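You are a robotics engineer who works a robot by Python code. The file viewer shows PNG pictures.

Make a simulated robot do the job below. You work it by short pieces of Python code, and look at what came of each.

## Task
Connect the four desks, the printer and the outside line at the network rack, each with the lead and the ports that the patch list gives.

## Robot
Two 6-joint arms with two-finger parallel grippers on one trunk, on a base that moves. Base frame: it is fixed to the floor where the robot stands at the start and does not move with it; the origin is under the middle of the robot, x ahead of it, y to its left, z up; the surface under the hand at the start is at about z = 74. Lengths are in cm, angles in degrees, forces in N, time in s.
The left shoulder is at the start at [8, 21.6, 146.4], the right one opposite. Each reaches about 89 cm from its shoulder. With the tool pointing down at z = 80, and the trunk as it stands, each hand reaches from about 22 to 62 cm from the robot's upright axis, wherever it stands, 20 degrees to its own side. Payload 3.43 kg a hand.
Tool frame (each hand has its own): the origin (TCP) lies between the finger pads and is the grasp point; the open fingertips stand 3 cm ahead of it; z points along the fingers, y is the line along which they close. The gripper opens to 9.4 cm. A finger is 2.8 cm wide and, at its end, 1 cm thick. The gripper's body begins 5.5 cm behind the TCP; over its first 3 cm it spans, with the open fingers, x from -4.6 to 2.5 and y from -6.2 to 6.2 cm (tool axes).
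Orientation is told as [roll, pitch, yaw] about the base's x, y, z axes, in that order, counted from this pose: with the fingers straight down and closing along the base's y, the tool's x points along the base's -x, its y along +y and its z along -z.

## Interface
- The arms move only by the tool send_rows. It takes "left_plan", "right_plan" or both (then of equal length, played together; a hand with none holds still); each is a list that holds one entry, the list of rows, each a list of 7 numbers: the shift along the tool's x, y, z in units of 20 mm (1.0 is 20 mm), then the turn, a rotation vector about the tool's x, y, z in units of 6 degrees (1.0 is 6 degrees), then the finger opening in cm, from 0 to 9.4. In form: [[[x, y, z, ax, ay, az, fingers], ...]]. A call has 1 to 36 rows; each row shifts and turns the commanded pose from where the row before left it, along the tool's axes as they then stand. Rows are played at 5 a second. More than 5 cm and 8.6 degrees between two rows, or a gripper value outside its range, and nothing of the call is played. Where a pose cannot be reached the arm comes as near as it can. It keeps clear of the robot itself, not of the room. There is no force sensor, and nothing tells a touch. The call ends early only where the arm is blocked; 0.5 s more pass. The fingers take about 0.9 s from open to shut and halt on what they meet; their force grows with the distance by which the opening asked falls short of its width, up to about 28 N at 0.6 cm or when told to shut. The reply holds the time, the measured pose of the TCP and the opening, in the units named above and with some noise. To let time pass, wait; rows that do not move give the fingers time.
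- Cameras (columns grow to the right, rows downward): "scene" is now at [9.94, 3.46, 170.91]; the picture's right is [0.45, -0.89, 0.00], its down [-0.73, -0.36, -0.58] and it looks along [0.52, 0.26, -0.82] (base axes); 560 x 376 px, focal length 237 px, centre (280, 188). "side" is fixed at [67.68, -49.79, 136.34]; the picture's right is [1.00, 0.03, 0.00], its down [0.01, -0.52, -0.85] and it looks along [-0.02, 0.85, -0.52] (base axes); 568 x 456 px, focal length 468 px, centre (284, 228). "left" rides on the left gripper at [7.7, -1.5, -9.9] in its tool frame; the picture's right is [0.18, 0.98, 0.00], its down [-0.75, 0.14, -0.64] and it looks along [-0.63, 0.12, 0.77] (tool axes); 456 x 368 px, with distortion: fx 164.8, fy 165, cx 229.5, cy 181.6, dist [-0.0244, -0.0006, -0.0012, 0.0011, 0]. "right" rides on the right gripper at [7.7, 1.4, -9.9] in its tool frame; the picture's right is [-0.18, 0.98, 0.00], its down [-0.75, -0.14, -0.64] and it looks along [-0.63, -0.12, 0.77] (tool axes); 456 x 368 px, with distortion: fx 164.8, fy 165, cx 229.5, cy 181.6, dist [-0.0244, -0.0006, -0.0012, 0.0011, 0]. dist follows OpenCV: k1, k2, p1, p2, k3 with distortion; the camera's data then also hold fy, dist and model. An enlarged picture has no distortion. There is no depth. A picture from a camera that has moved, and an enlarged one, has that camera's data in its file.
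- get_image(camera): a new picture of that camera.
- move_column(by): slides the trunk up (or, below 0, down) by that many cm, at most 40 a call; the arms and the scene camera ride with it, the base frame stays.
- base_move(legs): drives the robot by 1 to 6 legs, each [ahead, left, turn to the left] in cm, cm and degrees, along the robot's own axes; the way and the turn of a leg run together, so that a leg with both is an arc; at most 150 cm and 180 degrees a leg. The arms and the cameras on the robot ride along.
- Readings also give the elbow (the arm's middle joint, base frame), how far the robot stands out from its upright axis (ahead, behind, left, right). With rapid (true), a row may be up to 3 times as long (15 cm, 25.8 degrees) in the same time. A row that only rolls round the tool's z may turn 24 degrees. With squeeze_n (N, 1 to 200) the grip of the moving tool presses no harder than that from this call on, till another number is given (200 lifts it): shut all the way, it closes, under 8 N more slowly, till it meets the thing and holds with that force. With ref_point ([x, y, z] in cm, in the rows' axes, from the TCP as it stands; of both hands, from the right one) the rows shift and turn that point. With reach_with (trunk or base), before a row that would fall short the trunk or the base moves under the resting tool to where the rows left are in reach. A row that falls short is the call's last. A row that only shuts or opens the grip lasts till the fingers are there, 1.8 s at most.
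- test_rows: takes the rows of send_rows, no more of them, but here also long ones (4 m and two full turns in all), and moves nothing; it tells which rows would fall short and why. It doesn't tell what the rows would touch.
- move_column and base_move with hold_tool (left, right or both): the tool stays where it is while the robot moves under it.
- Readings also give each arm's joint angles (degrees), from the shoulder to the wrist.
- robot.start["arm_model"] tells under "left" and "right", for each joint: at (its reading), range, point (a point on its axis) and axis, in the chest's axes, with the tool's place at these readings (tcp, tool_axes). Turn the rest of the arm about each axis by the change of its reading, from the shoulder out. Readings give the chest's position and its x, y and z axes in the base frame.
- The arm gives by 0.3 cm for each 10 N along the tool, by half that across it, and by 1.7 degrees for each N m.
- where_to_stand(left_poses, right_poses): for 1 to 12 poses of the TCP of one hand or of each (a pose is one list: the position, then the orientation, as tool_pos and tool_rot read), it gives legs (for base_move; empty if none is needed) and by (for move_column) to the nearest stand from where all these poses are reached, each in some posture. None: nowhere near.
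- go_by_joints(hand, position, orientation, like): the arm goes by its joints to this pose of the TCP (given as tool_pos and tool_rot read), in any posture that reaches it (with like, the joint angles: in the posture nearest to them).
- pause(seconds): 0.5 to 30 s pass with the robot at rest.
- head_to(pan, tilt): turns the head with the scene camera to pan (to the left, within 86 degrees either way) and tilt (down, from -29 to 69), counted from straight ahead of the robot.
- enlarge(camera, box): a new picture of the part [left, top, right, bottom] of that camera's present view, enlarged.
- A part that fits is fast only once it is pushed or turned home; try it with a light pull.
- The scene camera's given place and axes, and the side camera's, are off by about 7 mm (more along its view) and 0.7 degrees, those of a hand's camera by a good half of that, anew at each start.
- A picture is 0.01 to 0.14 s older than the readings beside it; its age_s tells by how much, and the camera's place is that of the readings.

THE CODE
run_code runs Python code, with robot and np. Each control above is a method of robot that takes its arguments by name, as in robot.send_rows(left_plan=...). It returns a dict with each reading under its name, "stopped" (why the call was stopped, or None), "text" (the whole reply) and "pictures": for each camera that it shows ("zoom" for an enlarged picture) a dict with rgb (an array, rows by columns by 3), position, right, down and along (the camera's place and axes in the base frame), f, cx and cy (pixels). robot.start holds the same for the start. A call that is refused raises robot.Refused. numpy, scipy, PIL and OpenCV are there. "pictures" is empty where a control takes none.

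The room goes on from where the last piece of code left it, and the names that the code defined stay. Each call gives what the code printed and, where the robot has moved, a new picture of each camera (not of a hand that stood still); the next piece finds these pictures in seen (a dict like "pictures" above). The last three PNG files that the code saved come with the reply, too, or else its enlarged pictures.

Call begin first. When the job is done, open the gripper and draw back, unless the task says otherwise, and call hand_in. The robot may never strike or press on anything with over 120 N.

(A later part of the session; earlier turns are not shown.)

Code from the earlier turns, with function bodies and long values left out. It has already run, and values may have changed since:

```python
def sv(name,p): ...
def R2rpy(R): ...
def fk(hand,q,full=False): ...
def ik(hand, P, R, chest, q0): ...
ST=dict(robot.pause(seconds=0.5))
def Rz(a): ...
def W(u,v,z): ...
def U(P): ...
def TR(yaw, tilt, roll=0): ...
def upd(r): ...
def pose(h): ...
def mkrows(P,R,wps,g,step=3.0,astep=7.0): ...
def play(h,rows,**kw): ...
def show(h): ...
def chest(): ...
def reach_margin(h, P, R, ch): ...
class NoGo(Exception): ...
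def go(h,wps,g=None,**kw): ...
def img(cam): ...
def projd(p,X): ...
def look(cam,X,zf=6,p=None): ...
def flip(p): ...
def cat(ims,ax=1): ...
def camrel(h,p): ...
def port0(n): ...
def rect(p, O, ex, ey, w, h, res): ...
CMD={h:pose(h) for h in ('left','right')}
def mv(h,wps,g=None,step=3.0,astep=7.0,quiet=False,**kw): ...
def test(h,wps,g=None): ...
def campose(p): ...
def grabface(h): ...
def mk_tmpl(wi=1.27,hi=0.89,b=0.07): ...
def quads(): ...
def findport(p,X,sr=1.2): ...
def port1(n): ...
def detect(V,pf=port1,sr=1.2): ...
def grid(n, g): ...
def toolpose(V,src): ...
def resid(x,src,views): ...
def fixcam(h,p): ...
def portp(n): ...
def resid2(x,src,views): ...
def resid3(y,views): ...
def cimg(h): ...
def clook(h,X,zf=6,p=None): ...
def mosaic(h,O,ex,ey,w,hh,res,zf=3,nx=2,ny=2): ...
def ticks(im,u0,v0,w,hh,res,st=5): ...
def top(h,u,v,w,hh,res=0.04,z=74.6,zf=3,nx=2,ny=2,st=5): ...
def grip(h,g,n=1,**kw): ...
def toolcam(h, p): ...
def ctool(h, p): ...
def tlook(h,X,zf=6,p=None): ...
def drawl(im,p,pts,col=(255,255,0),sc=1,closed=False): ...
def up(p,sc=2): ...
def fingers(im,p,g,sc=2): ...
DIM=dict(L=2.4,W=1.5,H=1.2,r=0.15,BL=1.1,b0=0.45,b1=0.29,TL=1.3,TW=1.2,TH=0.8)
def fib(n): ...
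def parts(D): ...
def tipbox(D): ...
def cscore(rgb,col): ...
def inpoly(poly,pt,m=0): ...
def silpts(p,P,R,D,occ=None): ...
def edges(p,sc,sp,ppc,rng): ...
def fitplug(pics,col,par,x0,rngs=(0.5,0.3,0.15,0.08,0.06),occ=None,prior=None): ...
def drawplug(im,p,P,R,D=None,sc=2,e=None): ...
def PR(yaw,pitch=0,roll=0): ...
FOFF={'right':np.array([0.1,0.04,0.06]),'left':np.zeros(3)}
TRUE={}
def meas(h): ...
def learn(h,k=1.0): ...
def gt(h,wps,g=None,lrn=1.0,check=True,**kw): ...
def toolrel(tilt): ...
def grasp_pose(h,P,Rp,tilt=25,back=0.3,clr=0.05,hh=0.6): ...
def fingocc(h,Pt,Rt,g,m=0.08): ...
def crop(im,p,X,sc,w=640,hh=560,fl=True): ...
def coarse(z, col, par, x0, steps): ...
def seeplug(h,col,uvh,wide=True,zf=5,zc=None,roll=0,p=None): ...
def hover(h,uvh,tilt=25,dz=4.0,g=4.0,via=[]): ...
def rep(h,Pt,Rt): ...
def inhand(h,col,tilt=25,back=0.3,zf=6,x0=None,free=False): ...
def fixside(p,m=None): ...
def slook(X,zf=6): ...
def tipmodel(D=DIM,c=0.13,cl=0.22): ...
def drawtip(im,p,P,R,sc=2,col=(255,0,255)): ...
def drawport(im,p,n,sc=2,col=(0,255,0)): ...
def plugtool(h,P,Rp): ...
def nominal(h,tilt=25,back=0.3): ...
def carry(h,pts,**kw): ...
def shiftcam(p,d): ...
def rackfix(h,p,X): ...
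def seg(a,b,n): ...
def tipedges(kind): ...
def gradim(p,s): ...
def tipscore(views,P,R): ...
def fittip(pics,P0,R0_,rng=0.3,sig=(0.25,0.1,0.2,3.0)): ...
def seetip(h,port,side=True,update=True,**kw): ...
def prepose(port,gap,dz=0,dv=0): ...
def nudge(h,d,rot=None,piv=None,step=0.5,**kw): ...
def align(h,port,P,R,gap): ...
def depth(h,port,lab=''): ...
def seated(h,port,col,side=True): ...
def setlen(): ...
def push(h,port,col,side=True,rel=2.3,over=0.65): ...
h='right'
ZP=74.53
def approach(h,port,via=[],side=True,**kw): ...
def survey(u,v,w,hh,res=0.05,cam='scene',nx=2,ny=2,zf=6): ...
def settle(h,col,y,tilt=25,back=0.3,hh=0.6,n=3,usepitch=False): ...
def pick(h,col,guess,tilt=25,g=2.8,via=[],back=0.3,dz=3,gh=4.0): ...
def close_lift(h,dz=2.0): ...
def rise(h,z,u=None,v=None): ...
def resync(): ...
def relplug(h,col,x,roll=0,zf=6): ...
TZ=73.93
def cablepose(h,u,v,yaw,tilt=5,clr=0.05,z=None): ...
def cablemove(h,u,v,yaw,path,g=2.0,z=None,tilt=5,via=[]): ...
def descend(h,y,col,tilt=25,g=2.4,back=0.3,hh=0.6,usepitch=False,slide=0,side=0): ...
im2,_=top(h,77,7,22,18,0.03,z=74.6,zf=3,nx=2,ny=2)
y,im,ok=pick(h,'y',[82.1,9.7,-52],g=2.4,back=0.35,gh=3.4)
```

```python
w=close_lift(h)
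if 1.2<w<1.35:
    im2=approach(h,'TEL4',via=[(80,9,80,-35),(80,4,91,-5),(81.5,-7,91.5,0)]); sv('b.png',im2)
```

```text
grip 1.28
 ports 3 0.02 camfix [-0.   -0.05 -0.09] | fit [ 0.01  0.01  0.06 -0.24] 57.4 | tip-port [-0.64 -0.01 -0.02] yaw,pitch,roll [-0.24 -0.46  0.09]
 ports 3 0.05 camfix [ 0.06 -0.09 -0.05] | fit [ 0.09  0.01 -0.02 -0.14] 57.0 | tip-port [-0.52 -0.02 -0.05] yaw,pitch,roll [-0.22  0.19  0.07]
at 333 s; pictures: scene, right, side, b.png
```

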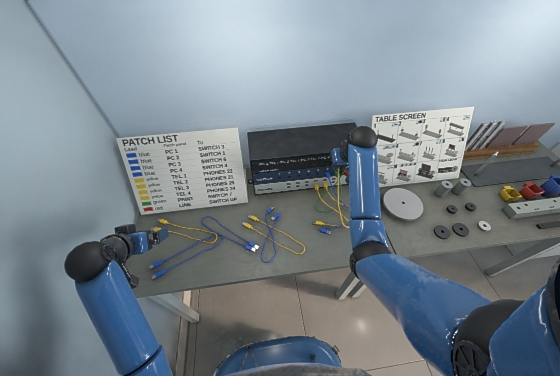

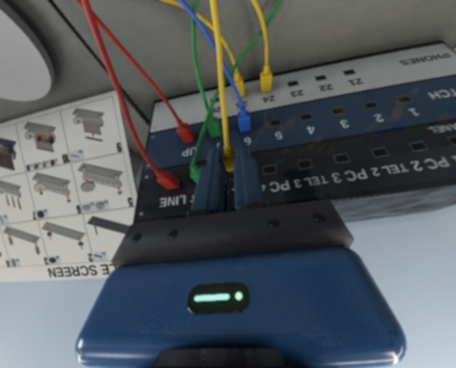

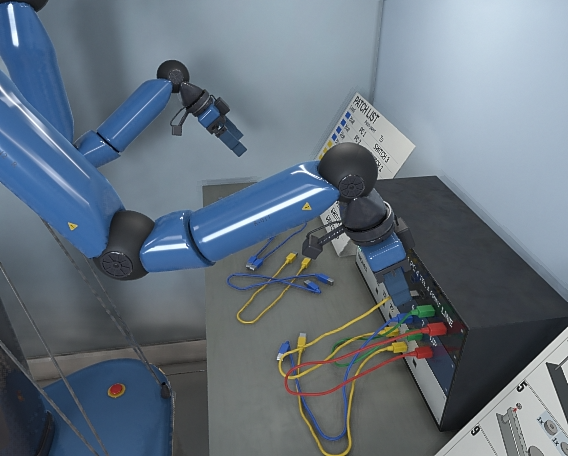

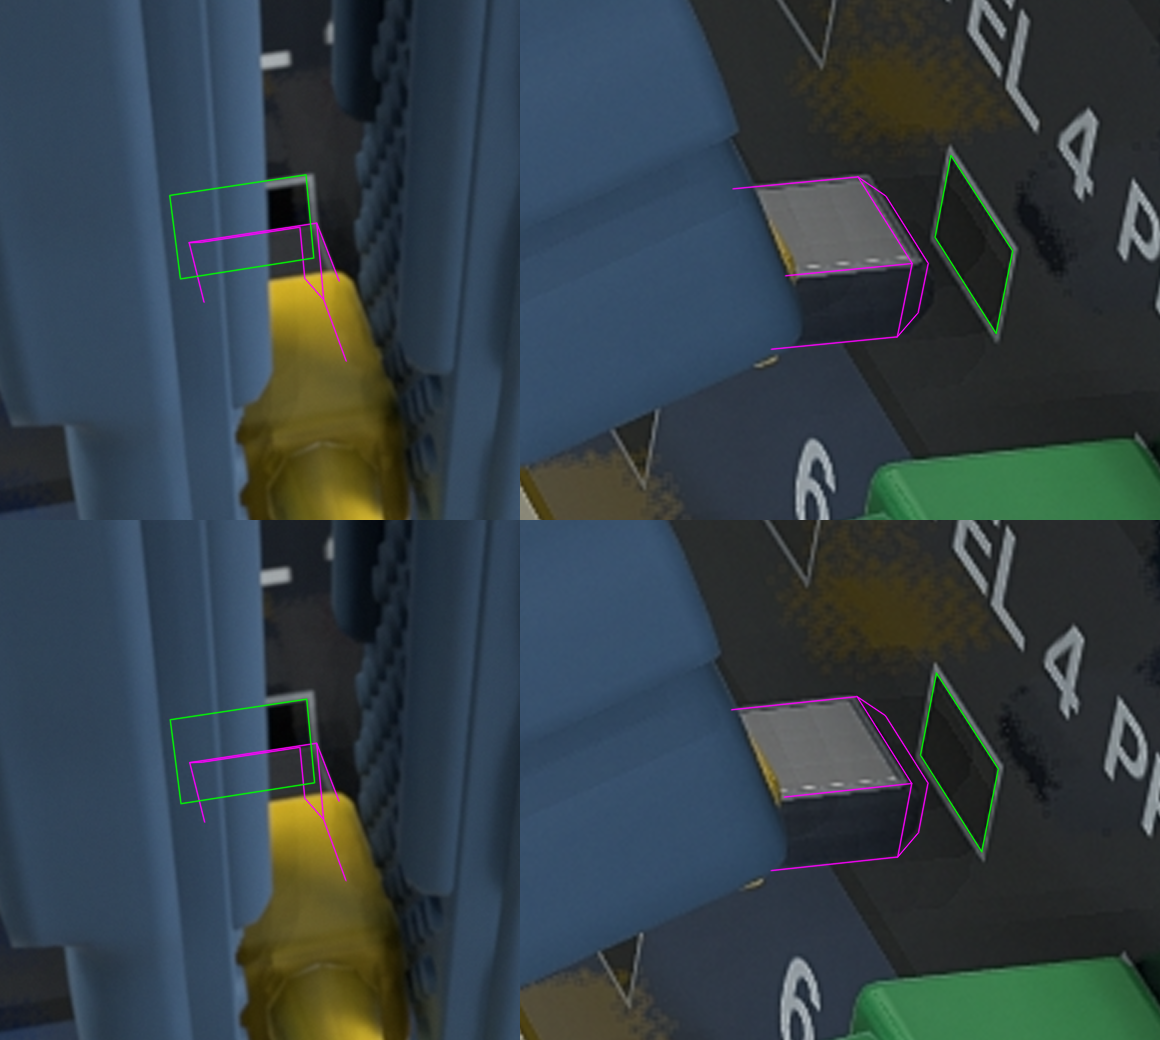

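```python
im=push(h,'TEL4','y',rel=2.1); sv('a.png',im)
gt(h,[(W(76,-3,98),TR(0,30)),(W(64,6,92),TR(0,24)),(W(62,6,88),TR(0,18))],g=9.0)
im,_=top(h,69,5,44,30,0.04,z=74.6,zf=2.6,nx=3,ny=2); sv('b.png',im)
```

```text
start shoulder-port [-1.87 -0.02 -0.05] [-0.22  0.19  0.06] n 3 grip 1.28
  cmd -0.85 shoulder-port [-0.96 -0.02 -0.  ] [-0.24  0.18 -0.  ] n 2 grip 1.28
  cmd 0.65 shoulder-port [ 0.04 -0.03  0.  ] [ 0.09 -0.27 -0.02] n 2 grip 1.28
  pull -0.29 shoulder-port [ 0.02 -0.03 -0.  ] [ 0.18  0.65 -0.06] n 2 grip 1.28
 seated TEL4 [ 0.02 -0.02  0.    0.98] 0.003 [(87, 87), (102, 102)]
at 344 s; pictures: scene, right, side, a.png, b.png
```

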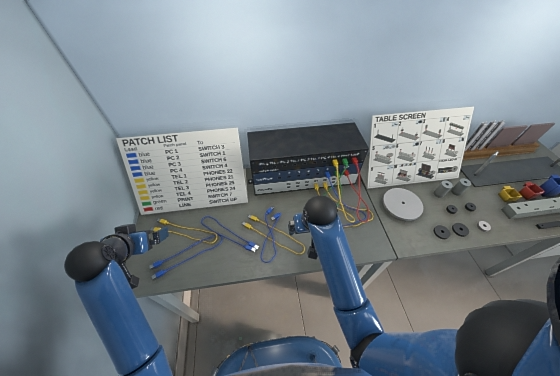

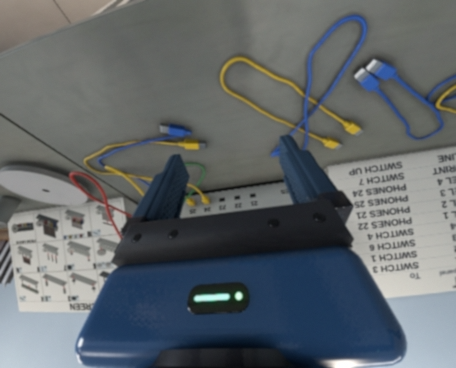

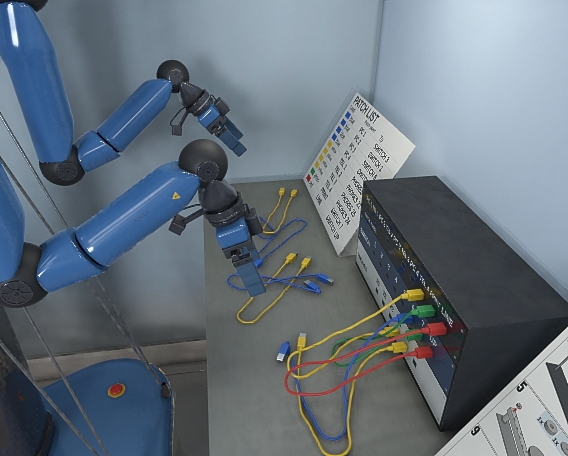

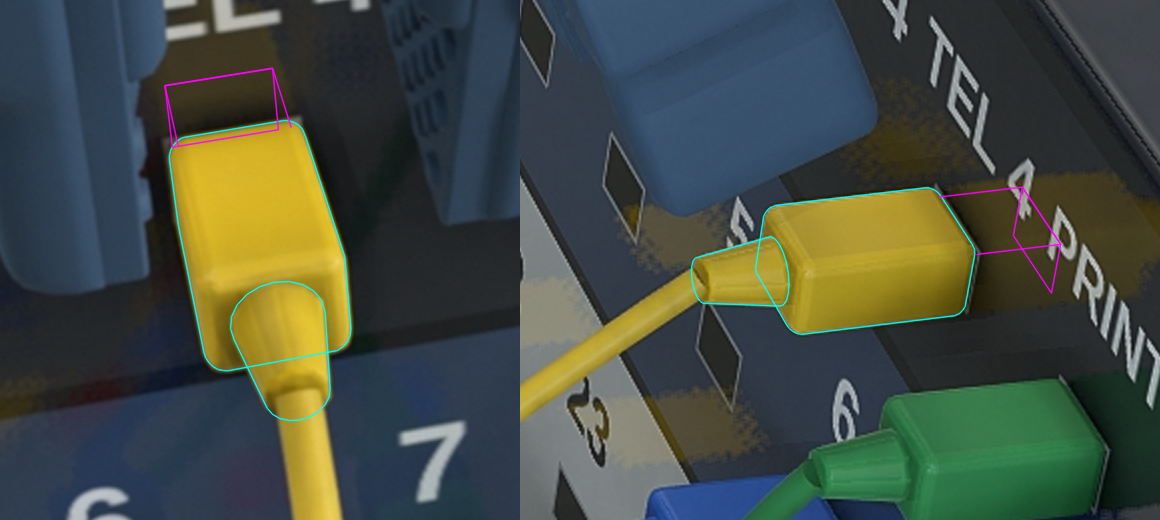

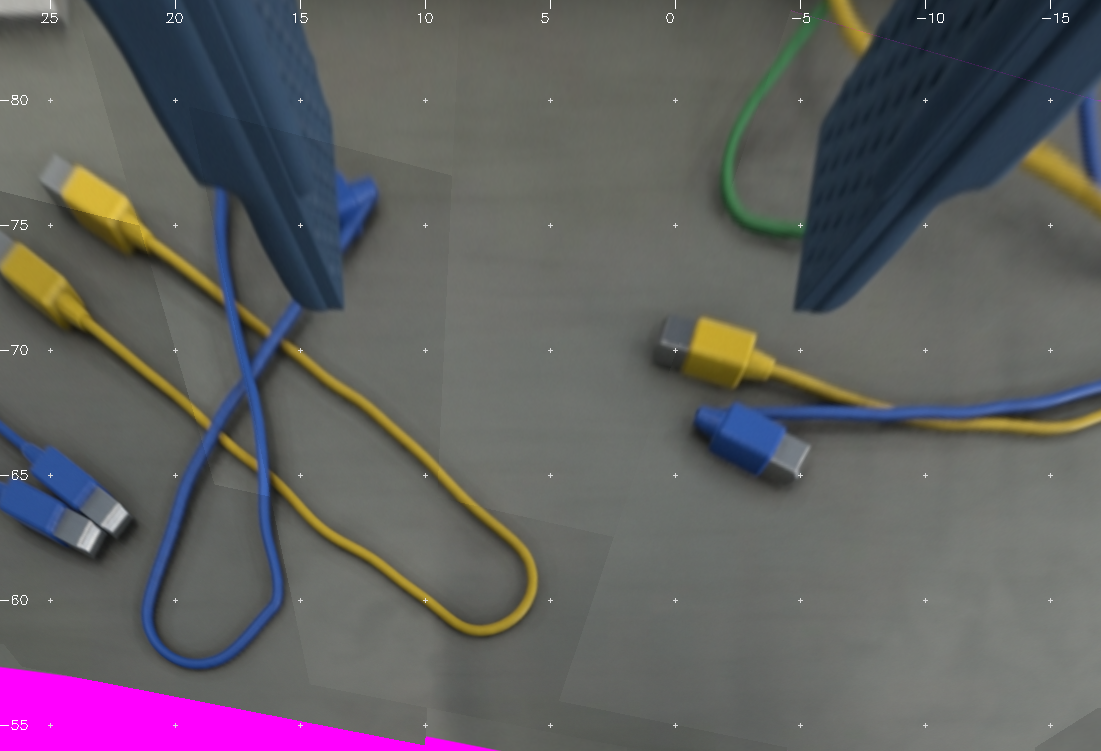

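```python
def identify(h,col,guess,zf=5):
    p=cimg(h); Pt,Rt=ctool(h,p); TRUE[h]=(Pt,Rt)
    X=W(guess[0],guess[1],ZP)+PR(guess[2])@[-1.2,0,0]; z=clook(h,X,zf,p); occ=fingocc(h,Pt,Rt,ST[h+'_grip_width']); out=[]
    for roll,zc in ((0,ZP),(90,ZP+0.1)):
        par=lambda x,j:(W(x[0],x[1],zc),PR(x[2],0,roll),DIM)
        x,s=coarse(z,col,par,guess[:3],[np.arange(-1.2,1.21,0.3),np.arange(-0.9,0.91,0.3),np.arange(-15,16,7.5)])
        x,inf=fitplug([z],col,par,x,rngs=(0.3,0.15,0.08),occ=occ)
        par6=lambda y,j:(W(y[0],y[1],y[3]),PR(y[2],y[4],y[5]),DIM)
        y,inf=fitplug([z],col,par6,np.r_[x,zc,0,roll],rngs=(0.15,0.08,0.06),occ=occ,prior=lambda y:(y[3:]-[zc,0,roll])*[0.05,0.003,0.003])
        print('  roll',roll,y,inf['med'],inf['n'])
        out.append((inf['med']+0.01*abs(y[3]-zc),y,crop(drawplug(up(z),z,*par6(y,0),e=inf['e'][0]),z,X,2)))
    out.sort(key=lambda a:a[0]); return out[0][1],cat([o[2] for o in out])
p=hover(h,[78.8,15.6,-45],g=5.0,dz=4,via=[(W(74,14,88),TR(-20,22))])
y,im=identify(h,'b',[78.8,15.6,-45]); sv('a.png',im)
im,_=top(h,77,15,12,12,0.02,z=74.6,zf=3,nx=1,ny=1,st=2); sv('b.png',im)
```

```text
roll 0 [ 79.92  14.08 -50.25  73.59  26.02  -0.52] 0.007 [(99, 107)]
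  roll 90 [ 78.82  15.51 -49.69  74.63  -0.83  90.18] 0.003 [(86, 86)]
at 346 s; pictures: scene, right, side, a.png, b.png
```

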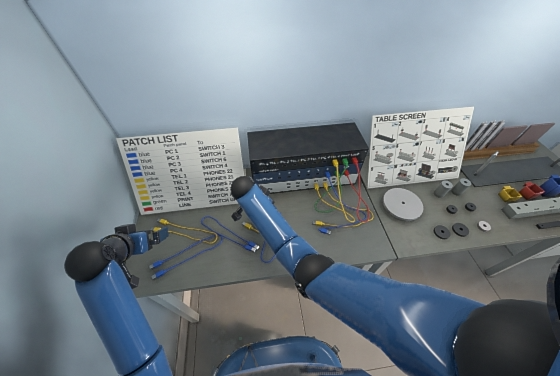

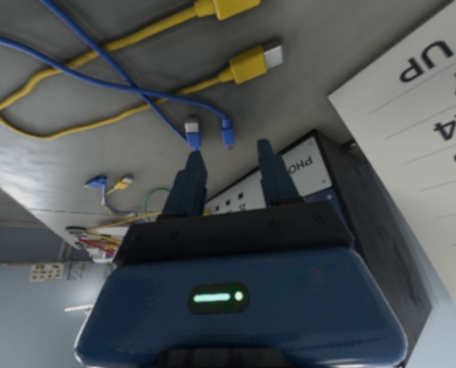

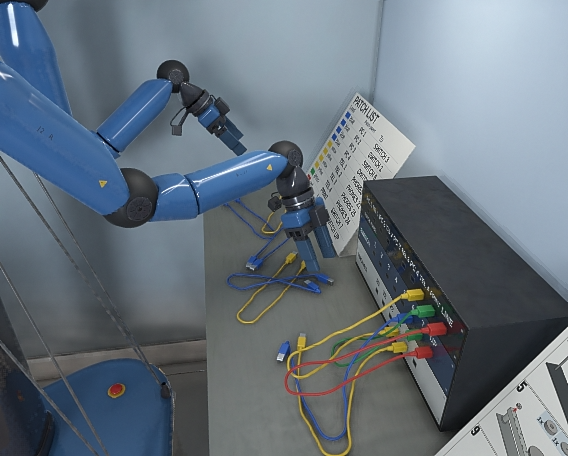

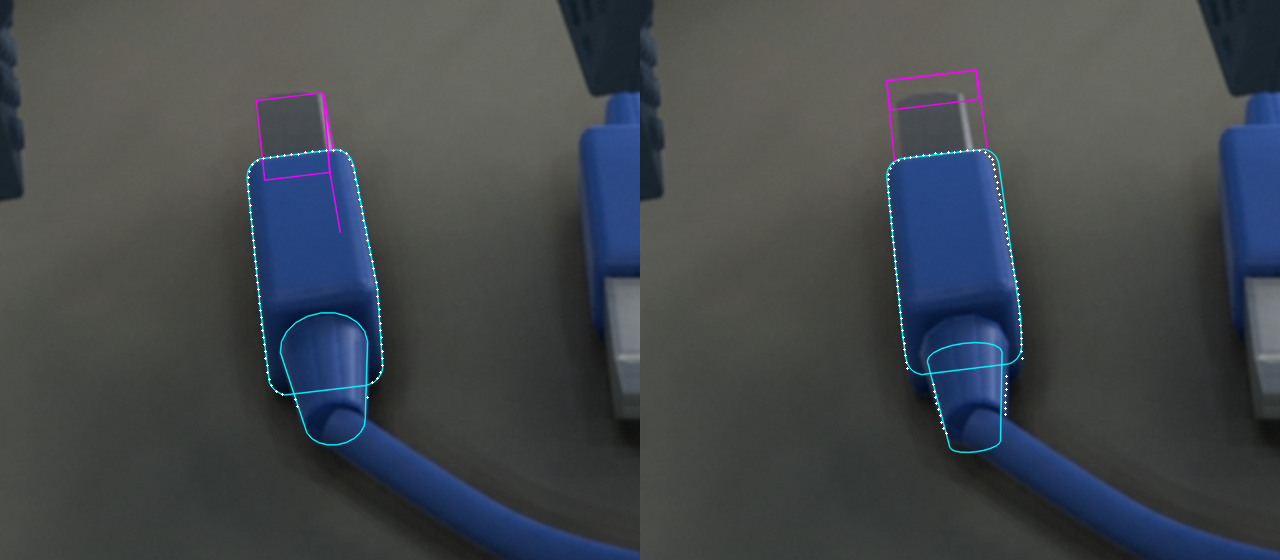

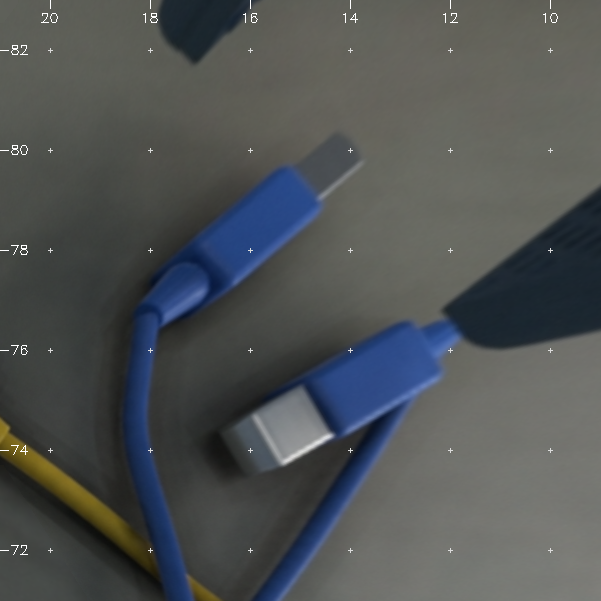

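```python
def relay(h,y,dest,tilt=25,g=2.2,back=0.0,hh=0.7,lift=2.5,mid=[]):
    Pg,Rg=grasp_pose(h,W(y[0],y[1],y[3]),PR(y[2]),tilt,back,hh=hh,clr=0.12)
    gt(h,[(Pg+[0,0,2.0],Rg)],g=g,lrn=0.6); grip(h,g)
    gt(h,[(Pg,Rg)],step=0.7,lrn=0); w=grip(h,0.0); print(' grip',w)
    tp=lambda q,dz:(lambda a:(a[0]+[0,0,dz],a[1]))(grasp_pose(h,W(q[0],q[1],y[3]),PR(q[2]),tilt,back,hh=hh,clr=0.12))
    gt(h,[(Pg+[0,0,lift],Rg)]+[tp(q,lift) for q in mid]+[tp(dest,lift),tp(dest,0.0)],step=1.0,lrn=0)
    grip(h,g+0.4); nudge(h,np.array([0,0,3.5]),step=1.2)
relay(h,y,[77,5.5,-20])
grip(h,4.5); y,im=identify(h,'b',[77,5.5,-20]); sv('a.png',im)
```

```text
grip 1.08
  roll 0 [ 78.56   4.83 -20.66  73.6   19.23  -1.95] 0.009 [(91, 104)]
  roll 90 [ 77.14   5.54 -20.82  74.56  -0.05  90.15] 0.004 [(88, 88)]
at 356 s; pictures: scene, right, side, a.png
```

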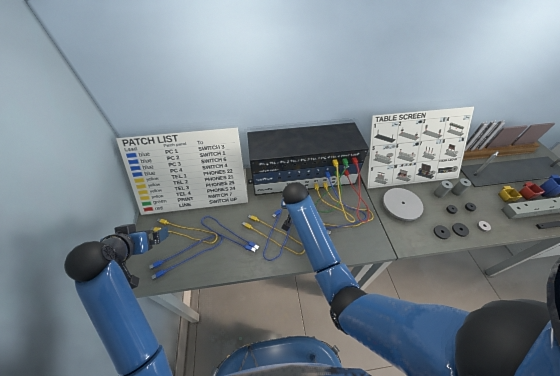

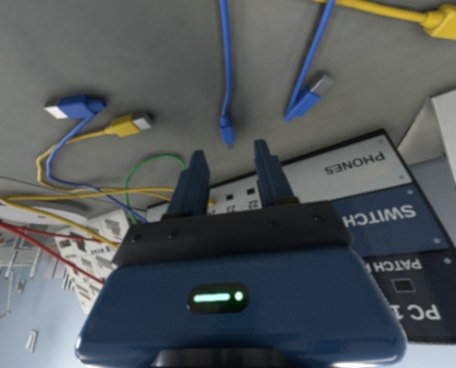

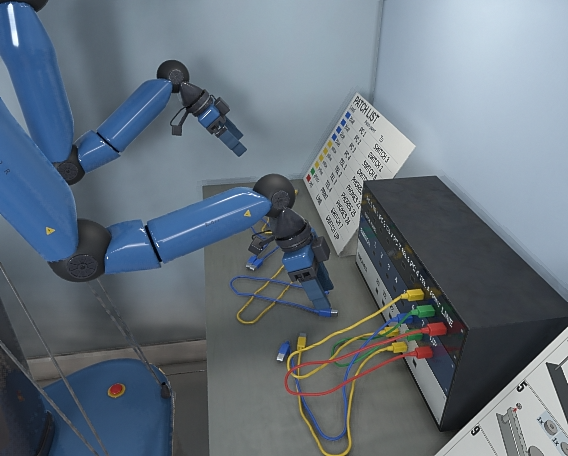

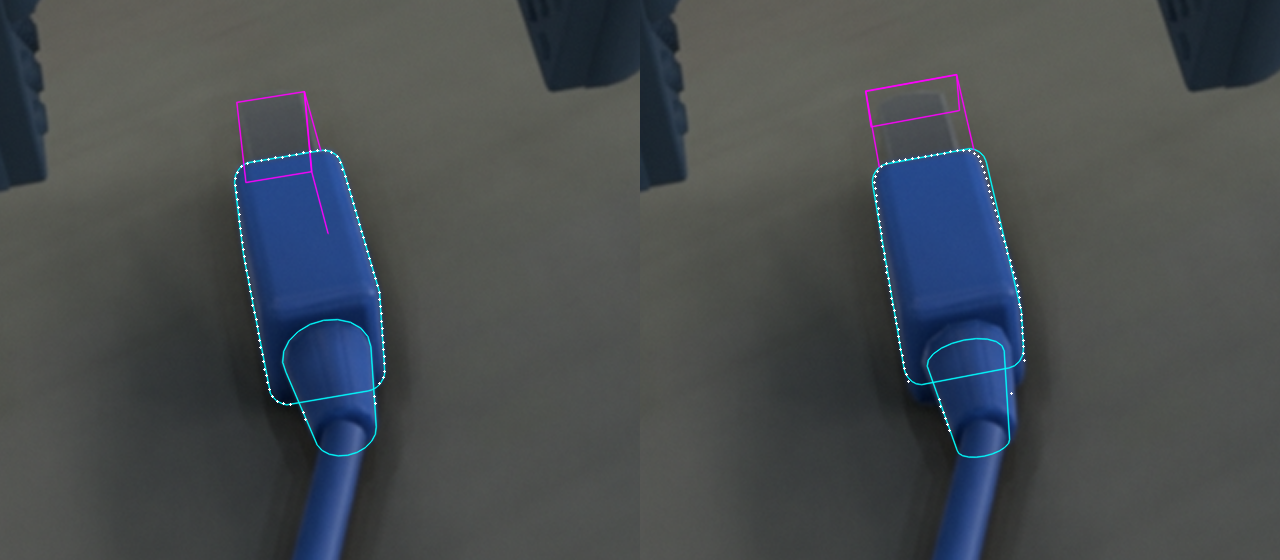

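```python
def topple(h,col,y,sg=1,g=4.5,flip180=False):
    # sg=+1 tips the plug toward its left
    Rp=PR(y[2]); Rt=TR(y[2]+(180 if flip180 else 0),0); st=-sg*(-1 if flip180 else 1)
    base=W(y[0],y[1],y[3]+0.06-0.7)+Rp@[-1.2,0,0]
    tp=lambda l,z:(base+Rp@[0,sg*l,z]-Rt@(np.array([0,st*g/2,3.0])+FOFF[h]),Rt)
    learn(h); grip(h,g)
    gt(h,[tp(-1.0,3.0),tp(-1.0,1.0)],lrn=0,step=1.0); rep(h,*tp(-1.0,1.0))
    X=base+[0,0,0.7]; im0=flip(clook(h,X,5))
    gt(h,[tp(-0.6,1.0),tp(-0.25,1.36),tp(0.3,1.58),tp(0.85,1.62)],lrn=0,step=0.2)
    im1=flip(clook(h,X,5))
    nudge(h,np.array([0,0,2.5]),step=1.0)
    q=U(W(y[0],y[1],0)+Rp@[0,sg*1.3,0]); return [q[0],q[1],y[2]],cat([im0,im1])
q,im=topple(h,'b',y,1); sv('a.png',im)
p=hover(h,q,g=4.0,dz=3); y,im=identify(h,'b',q); sv('b.png',im)
```

```text
true-target [-0.08 -0.09  0.09] [-0.04  0.01 -0.33]
  roll 0 [ 78.54   5.37 -21.84  73.78  14.8   -2.09] 0.012 [(93, 100)]
  roll 90 [ 77.24   6.1  -22.42  74.68   0.89  90.52] 0.003 [(88, 88)]
at 362 s; pictures: scene, right, side, a.png, b.png
```

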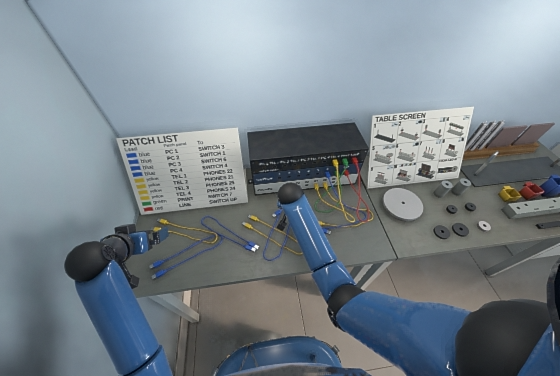

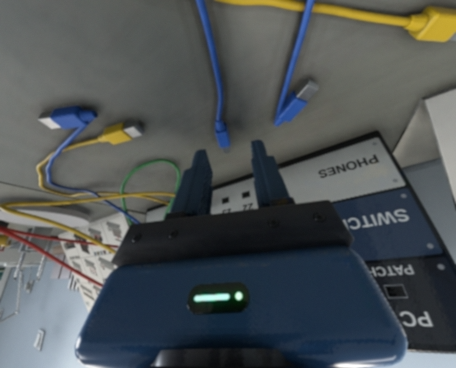

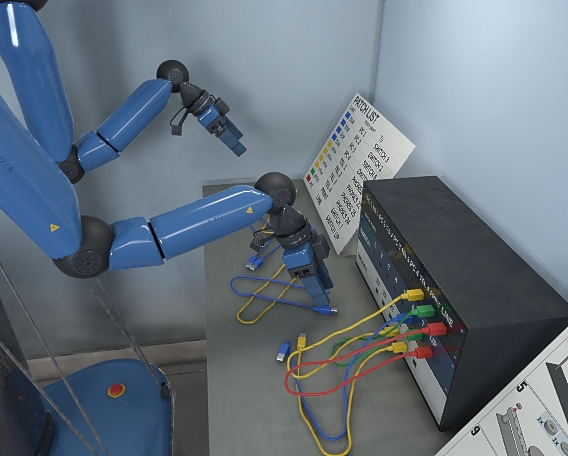

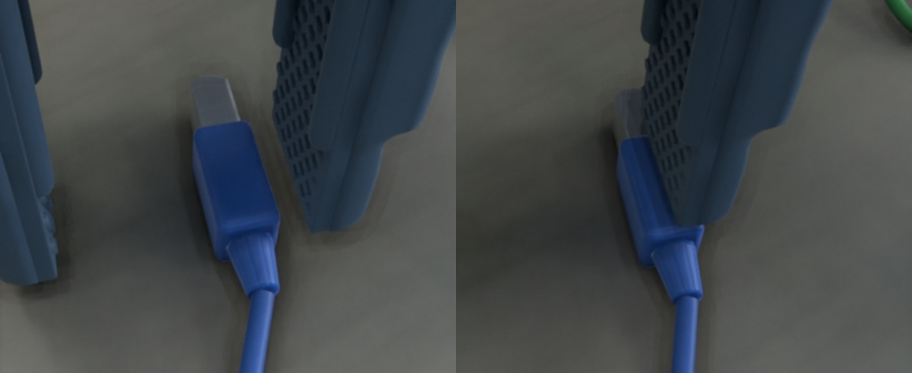

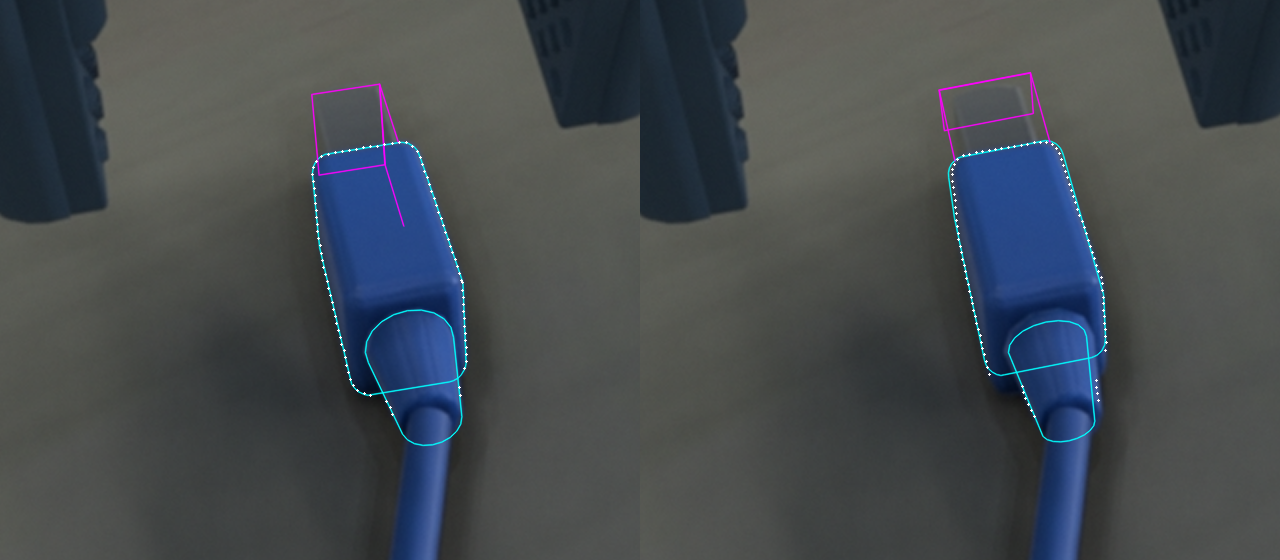

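```python
def rollover(h,col,y,sg=1,pre=0.08,a=0.5,tilt=30,end=54,via=[]):
    Rp=PR(y[2]); Rt=TR(y[2]+90*sg,tilt)
    base=W(y[0],y[1],y[3]+0.06-0.7)+Rp@[-1.2,0,0]
    tp=lambda l,z:(base+Rp@[0,sg*l,z]-Rt@(np.array([1.4,0,3.0])+FOFF[h]),Rt)
    gt(h,via+[tp(0.6-a,3.5)],g=0.0); grip(h,0.0)
    gt(h,[tp(0.6-a,1.9)],lrn=0.5,step=1.0)
    X=base+[0,0,0.7]
    gt(h,[tp(0.6-a,1.4-pre)],lrn=0,step=0.3); rep(h,*tp(0.6-a,1.4)); im0=flip(clook(h,X,5)); s0=slook(X)
    r=np.hypot(a,1.4)-pre; a0=-np.arctan2(a,1.4)
    arc=[tp(0.6+r*np.sin(a0+t),r*np.cos(a0+t)) for t in np.radians(np.linspace(6,end,9))]
    gt(h,arc,lrn=0,step=0.2); im1=flip(clook(h,X,5)); s1=slook(X)
    l,z=0.6+r*np.sin(a0+np.radians(end)),r*np.cos(a0+np.radians(end))
    gt(h,[tp(l+0.8,z+0.7),tp(l+1.2,z+3.0)],lrn=0,step=0.5)
    q=U(W(y[0],y[1],0)+Rp@[0,sg*1.3,0]); return [q[0],q[1],y[2]],cat([cat([im0,im1]),cat([s0['rgb'][50:400,56:512],s1['rgb'][50:400,56:512]])],0)
q,im=rollover(h,'b',y,1); sv('a.png',im)
p=hover(h,q,g=4.0,dz=3.5); y,im=identify(h,'b',q); sv('b.png',im)
```

```text
true-target [ 0.05 -0.07 -0.12] [-0.11  0.26 -0.07]
  roll 0 [ 78.35   5.36 -23.02  73.66  11.11  -2.85] 0.011 [(95, 100)]
  roll 90 [ 77.21   6.09 -24.11  74.52   0.53  90.59] 0.004 [(89, 89)]
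at 374 s; pictures: scene, right, side, a.png, b.png
```

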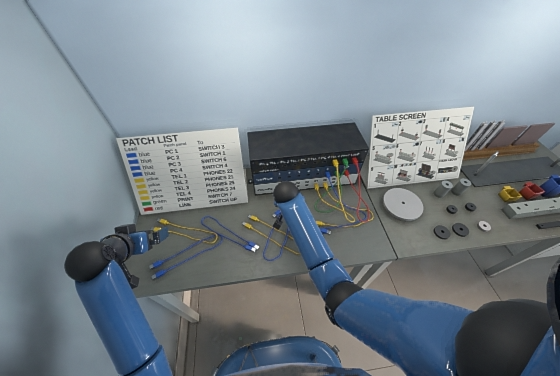

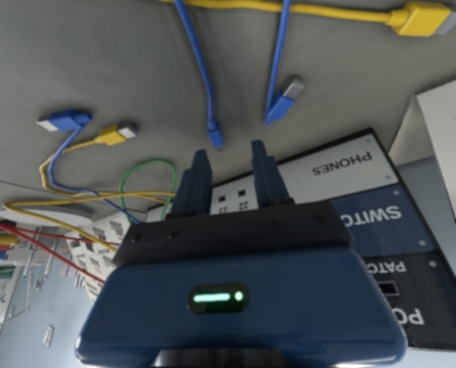

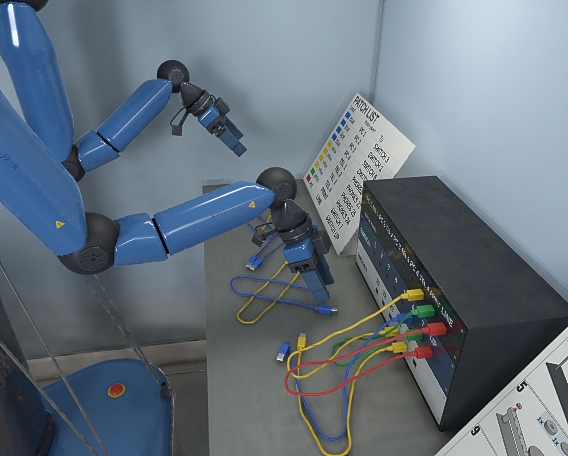

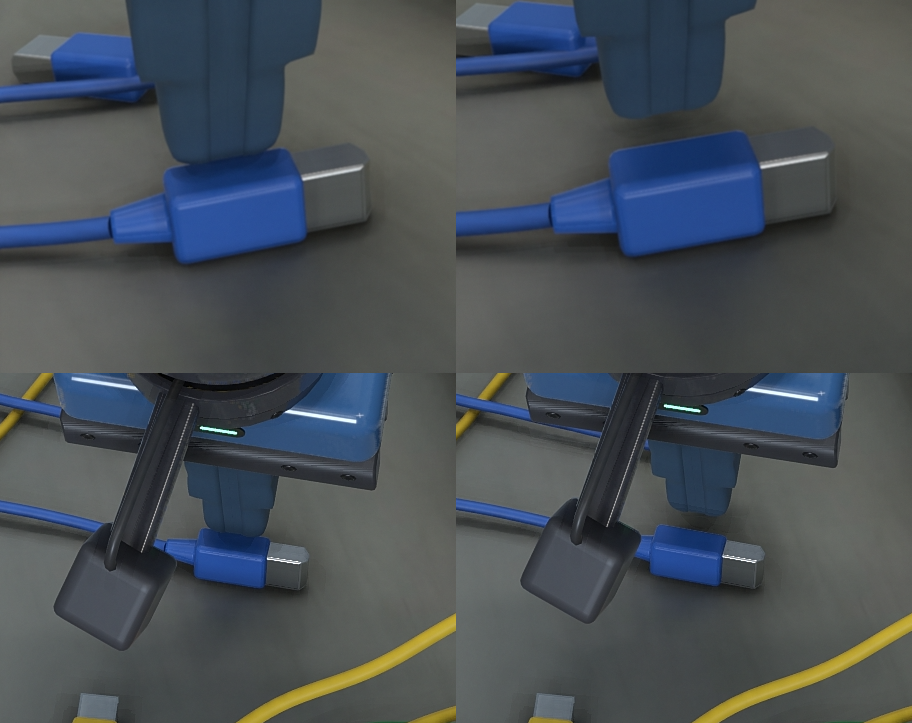

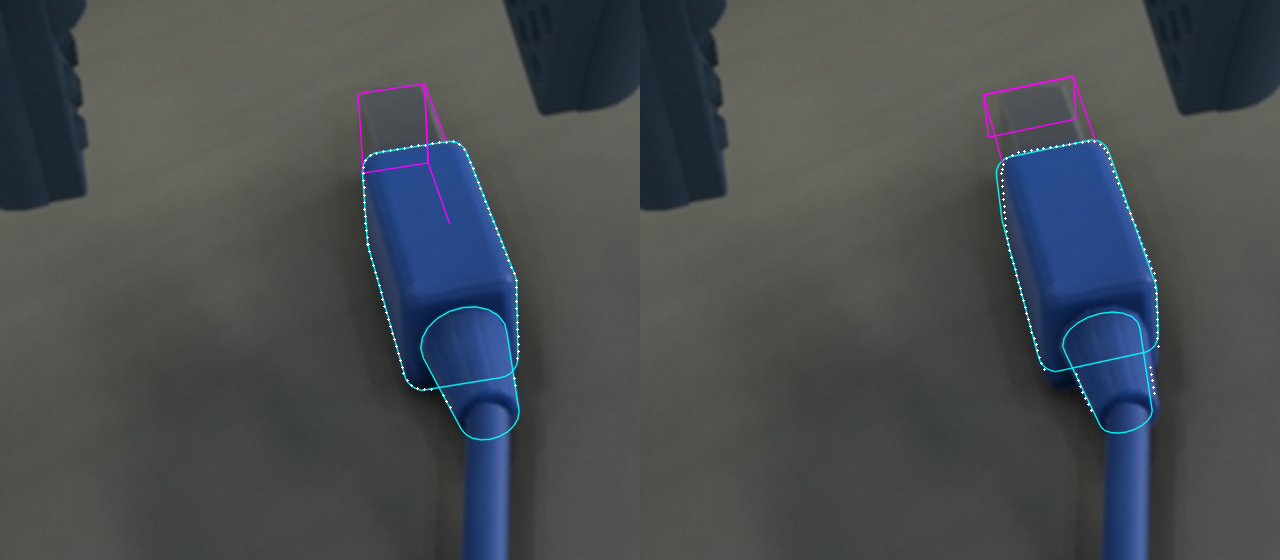

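```python
q,im=rollover(h,'b',y,1,pre=0.27,a=0.7,end=58); sv('a.png',im)
p=hover(h,q,g=4.0,dz=3.5); y,im=identify(h,'b',q); sv('b.png',im)
```

```text
true-target [-0.11  0.01 -0.01] [-0.15  0.01 -0.32]
  roll 0 [ 78.38   5.39 -23.69  73.75  10.52  -2.72] 0.012 [(93, 99)]
  roll 90 [ 77.3    6.13 -24.71  74.56   0.46  90.38] 0.003 [(87, 87)]
at 387 s; pictures: scene, side, a.png, b.png
```

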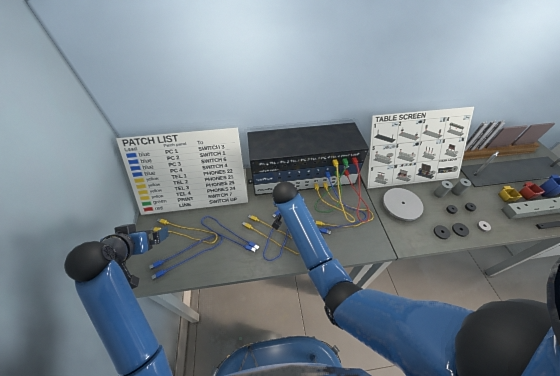

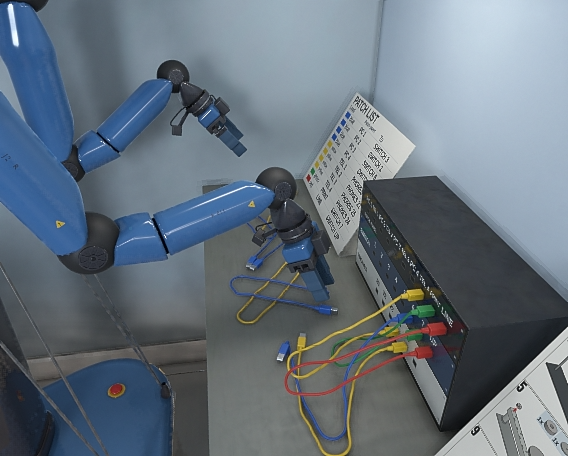

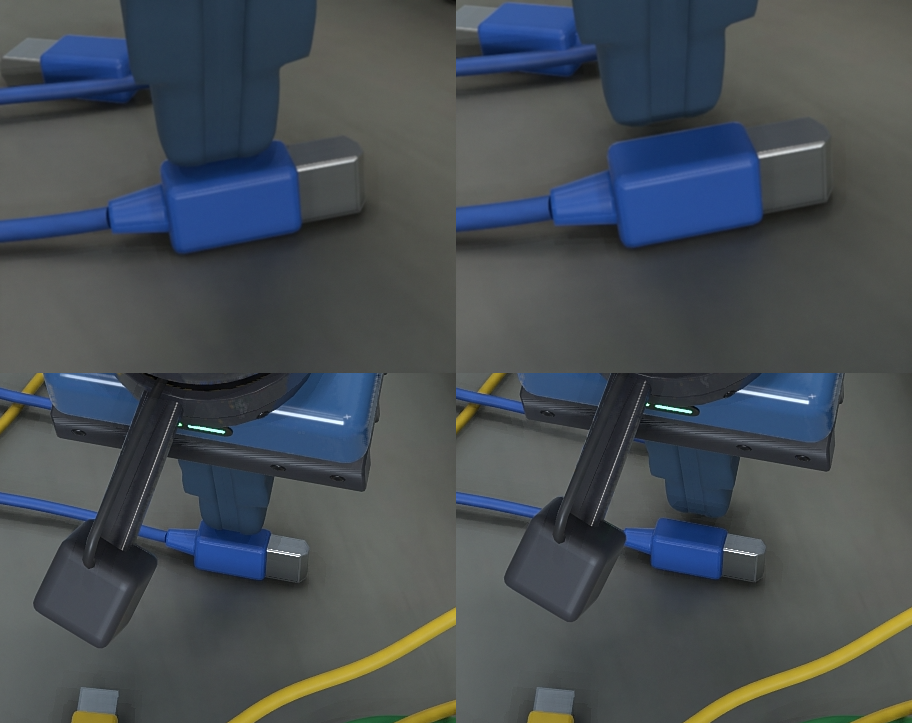

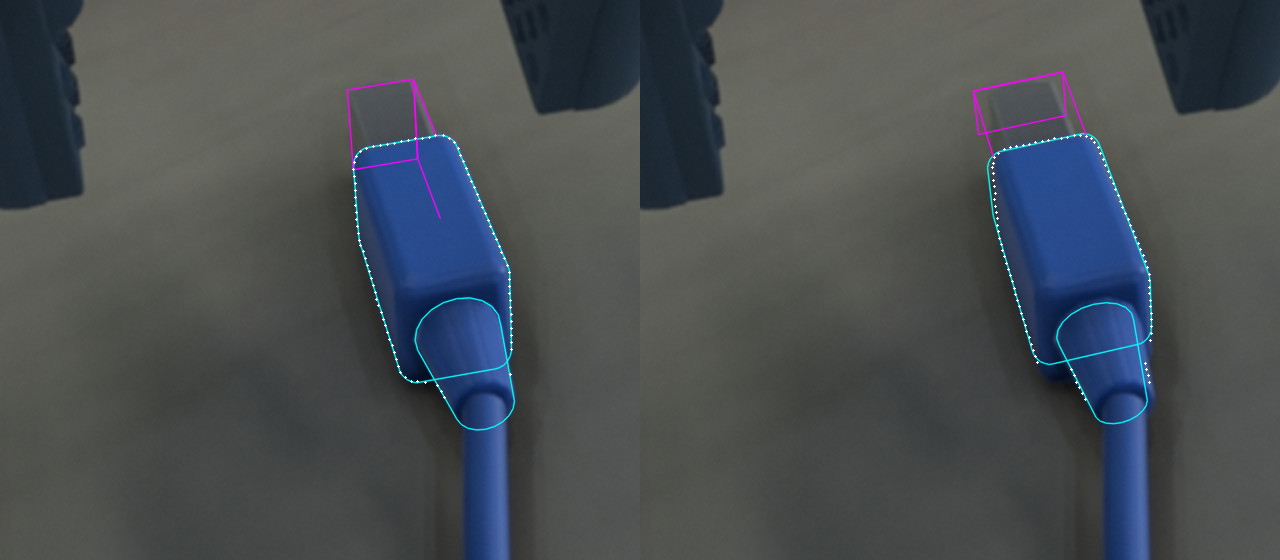

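```python
sg=1; tilt=30; a=0.6; pre=0.3
Rp=PR(y[2]); Rt=TR(y[2]+90*sg,tilt); base=W(y[0],y[1],y[3]+0.06-0.7)+Rp@[-1.2,0,0]
tp=lambda l,z:(base+Rp@[0,sg*l,z]-Rt@(np.array([1.4,0,3.0])+FOFF[h]),Rt)
gt(h,[tp(0.6-a,3.5)],g=0.0); grip(h,0.0); gt(h,[tp(0.6-a,1.9)],lrn=0.5,step=1.0); X=base+[0,0,0.7]
ims=[]
for l,z in [(0,1.1),(0.3,1.15),(0.6,1.15),(0.9,1.1),(1.2,1.0),(1.5,0.85)]:
    p=gt(h,[tp(l,z)],lrn=0,step=0.2); P,R=TRUE[h]; c=Rp.T@(P+R@(np.array([1.4,0,3.0])+FOFF[h])-base); print(l,z,c)
    ims.append(flip(clook(h,X,6,p))[40:340,50:410])
sv('a.png',cat([cat(ims[:3]),cat(ims[3:])],0))
```

```text
0 1.1 [0.03 0.06 1.35]
0.3 1.15 [-0.03  0.37  1.34]
0.6 1.15 [0.05 0.75 1.3 ]
0.9 1.1 [0.07 1.04 1.08]
1.2 1.0 [-0.1   1.4   0.86]
1.5 0.85 [-0.05  1.63  0.89]
at 396 s; pictures: scene, right, side, a.png
```

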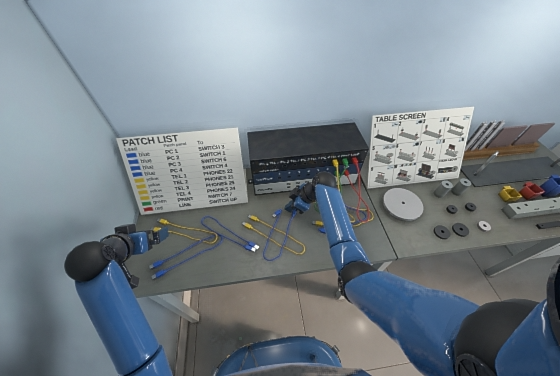

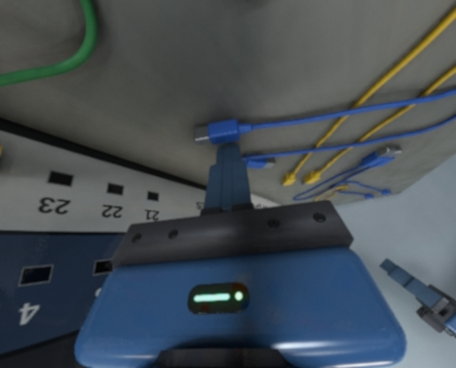

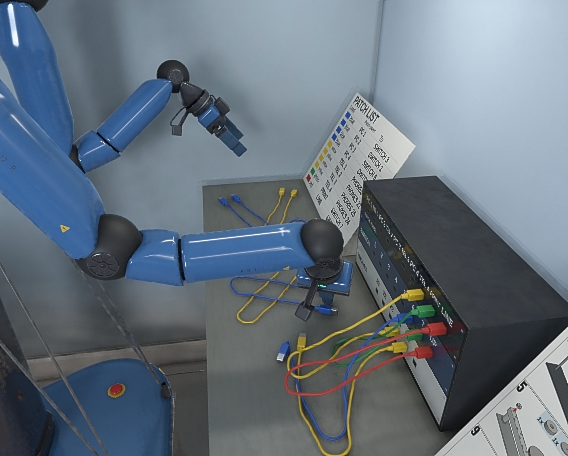

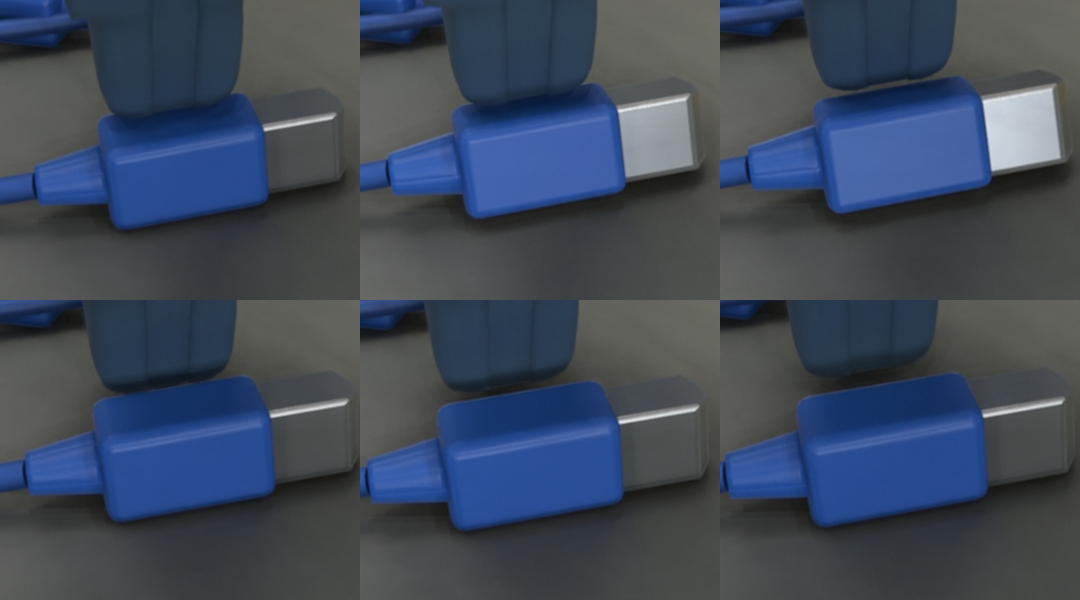

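```python
def handpts(h,g):
    sgn=1 if h=='right' else -1
    f=[[x,s*y,z] for x in (-1.4,1.4) for s in (-1,1) for y,z in ((g/2,3),(g/2+1.0,3),(g/2+1.45,0.9))]
    b=[[x,s*6.2,z] for x in (-2.5,2.5) for s in (-1,1) for z in (-5.5,-10)]+[[-4.6,s*2.3,z] for s in (-1,1) for z in (-6,-10.5)]
    c=[[x,sgn*1.4+s*1.8,z] for x,z in ((7.0,-9),(9.5,-8.5),(11,-11.5)) for s in (-1,1)]
    return np.array(f)+FOFF[h],np.array(b),np.array(c)
def tiplay(h,col,y,dest,roll=60,pitch=18,mid=[],via=[]):
    # hold the side-lying plug by its tip; F = upright frame at the shoulder
    F=PR(y[2]); P0=W(y[0],y[1],y[3]+0.06); Rt=TR(y[2],0)
    Pt=P0+F@[0.2+1.4,0,-0.2]-Rt@(np.array([0,0,3.0])+FOFF[h])
    gt(h,via+[(Pt+[0,0,2.5],Rt)],g=2.0); grip(h,2.0); gt(h,[(Pt,Rt)],lrn=0,step=1.0)
    w=grip(h,0.0); print(' grip',w)
    if not 0.6<w<0.85: grip(h,2.0); return None,flip(clook(h,P0,5))
    rel=(F.T@(Pt-P0),F.T@Rt)
    tp=lambda P,Fr:(P+Fr@rel[0],Fr@rel[1])
    Fd=PR(dest[2],pitch,roll); box=np.array([[x,a*0.55,b*0.65] for x in (-2.35,0) for a in (-1,1) for b in (-1,1)])
    Pd=W(dest[0],dest[1],0); Pd[2]=TZ+0.1-(box@Fd.T)[:,2].min()
    Pq,Rq=tp(Pd,Fd); low=[float((q@Rq.T+Pq)[:,2].min()-TZ) for q in handpts(h,1.6)]; print(' clearances',np.round(low,2))
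    Pd[2]+=max(0,0.1-min(low))
    gt(h,[tp(P0+[0,0,4],F)]+[tp(W(q[0],q[1],TZ+6),PR(q[2])) for q in mid]+[tp(Pd+[0,0,5],PR(dest[2],pitch/2,roll/2)),tp(Pd+[0,0,3],Fd)],step=1.5)
    gt(h,[tp(Pd+[0,0,0.6],Fd)],step=1.0,lrn=0.6); gt(h,[tp(Pd,Fd)],step=0.4,lrn=0)
    s0=slook(Pd); grip(h,1.6); s1=slook(Pd)
    nudge(h,PR(dest[2])@[2.0,0,0.3],step=2.0); s2=slook(Pd)
    P,R=CMD[h]; nudge(h,np.array([0,0,4.0]),step=1.5)
    return dest,cat([s['rgb'][50:400,56:512] for s in (s0,s1,s2)])
nudge(h,Rp@[0,0.5,3.0],step=1.0)
p=hover(h,[77.3,6.1,-24],g=4.0,dz=3.5); y,im=identify(h,'b',[77.3,6.1,-24])
q,im=tiplay(h,'b',y,[76,4.5,-90]); sv('a.png',im)
```

```text
roll 0 [ 78.76   5.37 -25.8   73.66  21.68  -1.69] 0.007 [(91, 104)]
  roll 90 [ 77.31   6.23 -25.77  74.65  -0.21  90.06] 0.004 [(88, 88)]
 grip 0.68
 clearances [0.07 0.18 4.22]
at 411 s; pictures: scene, right, side, a.png
```

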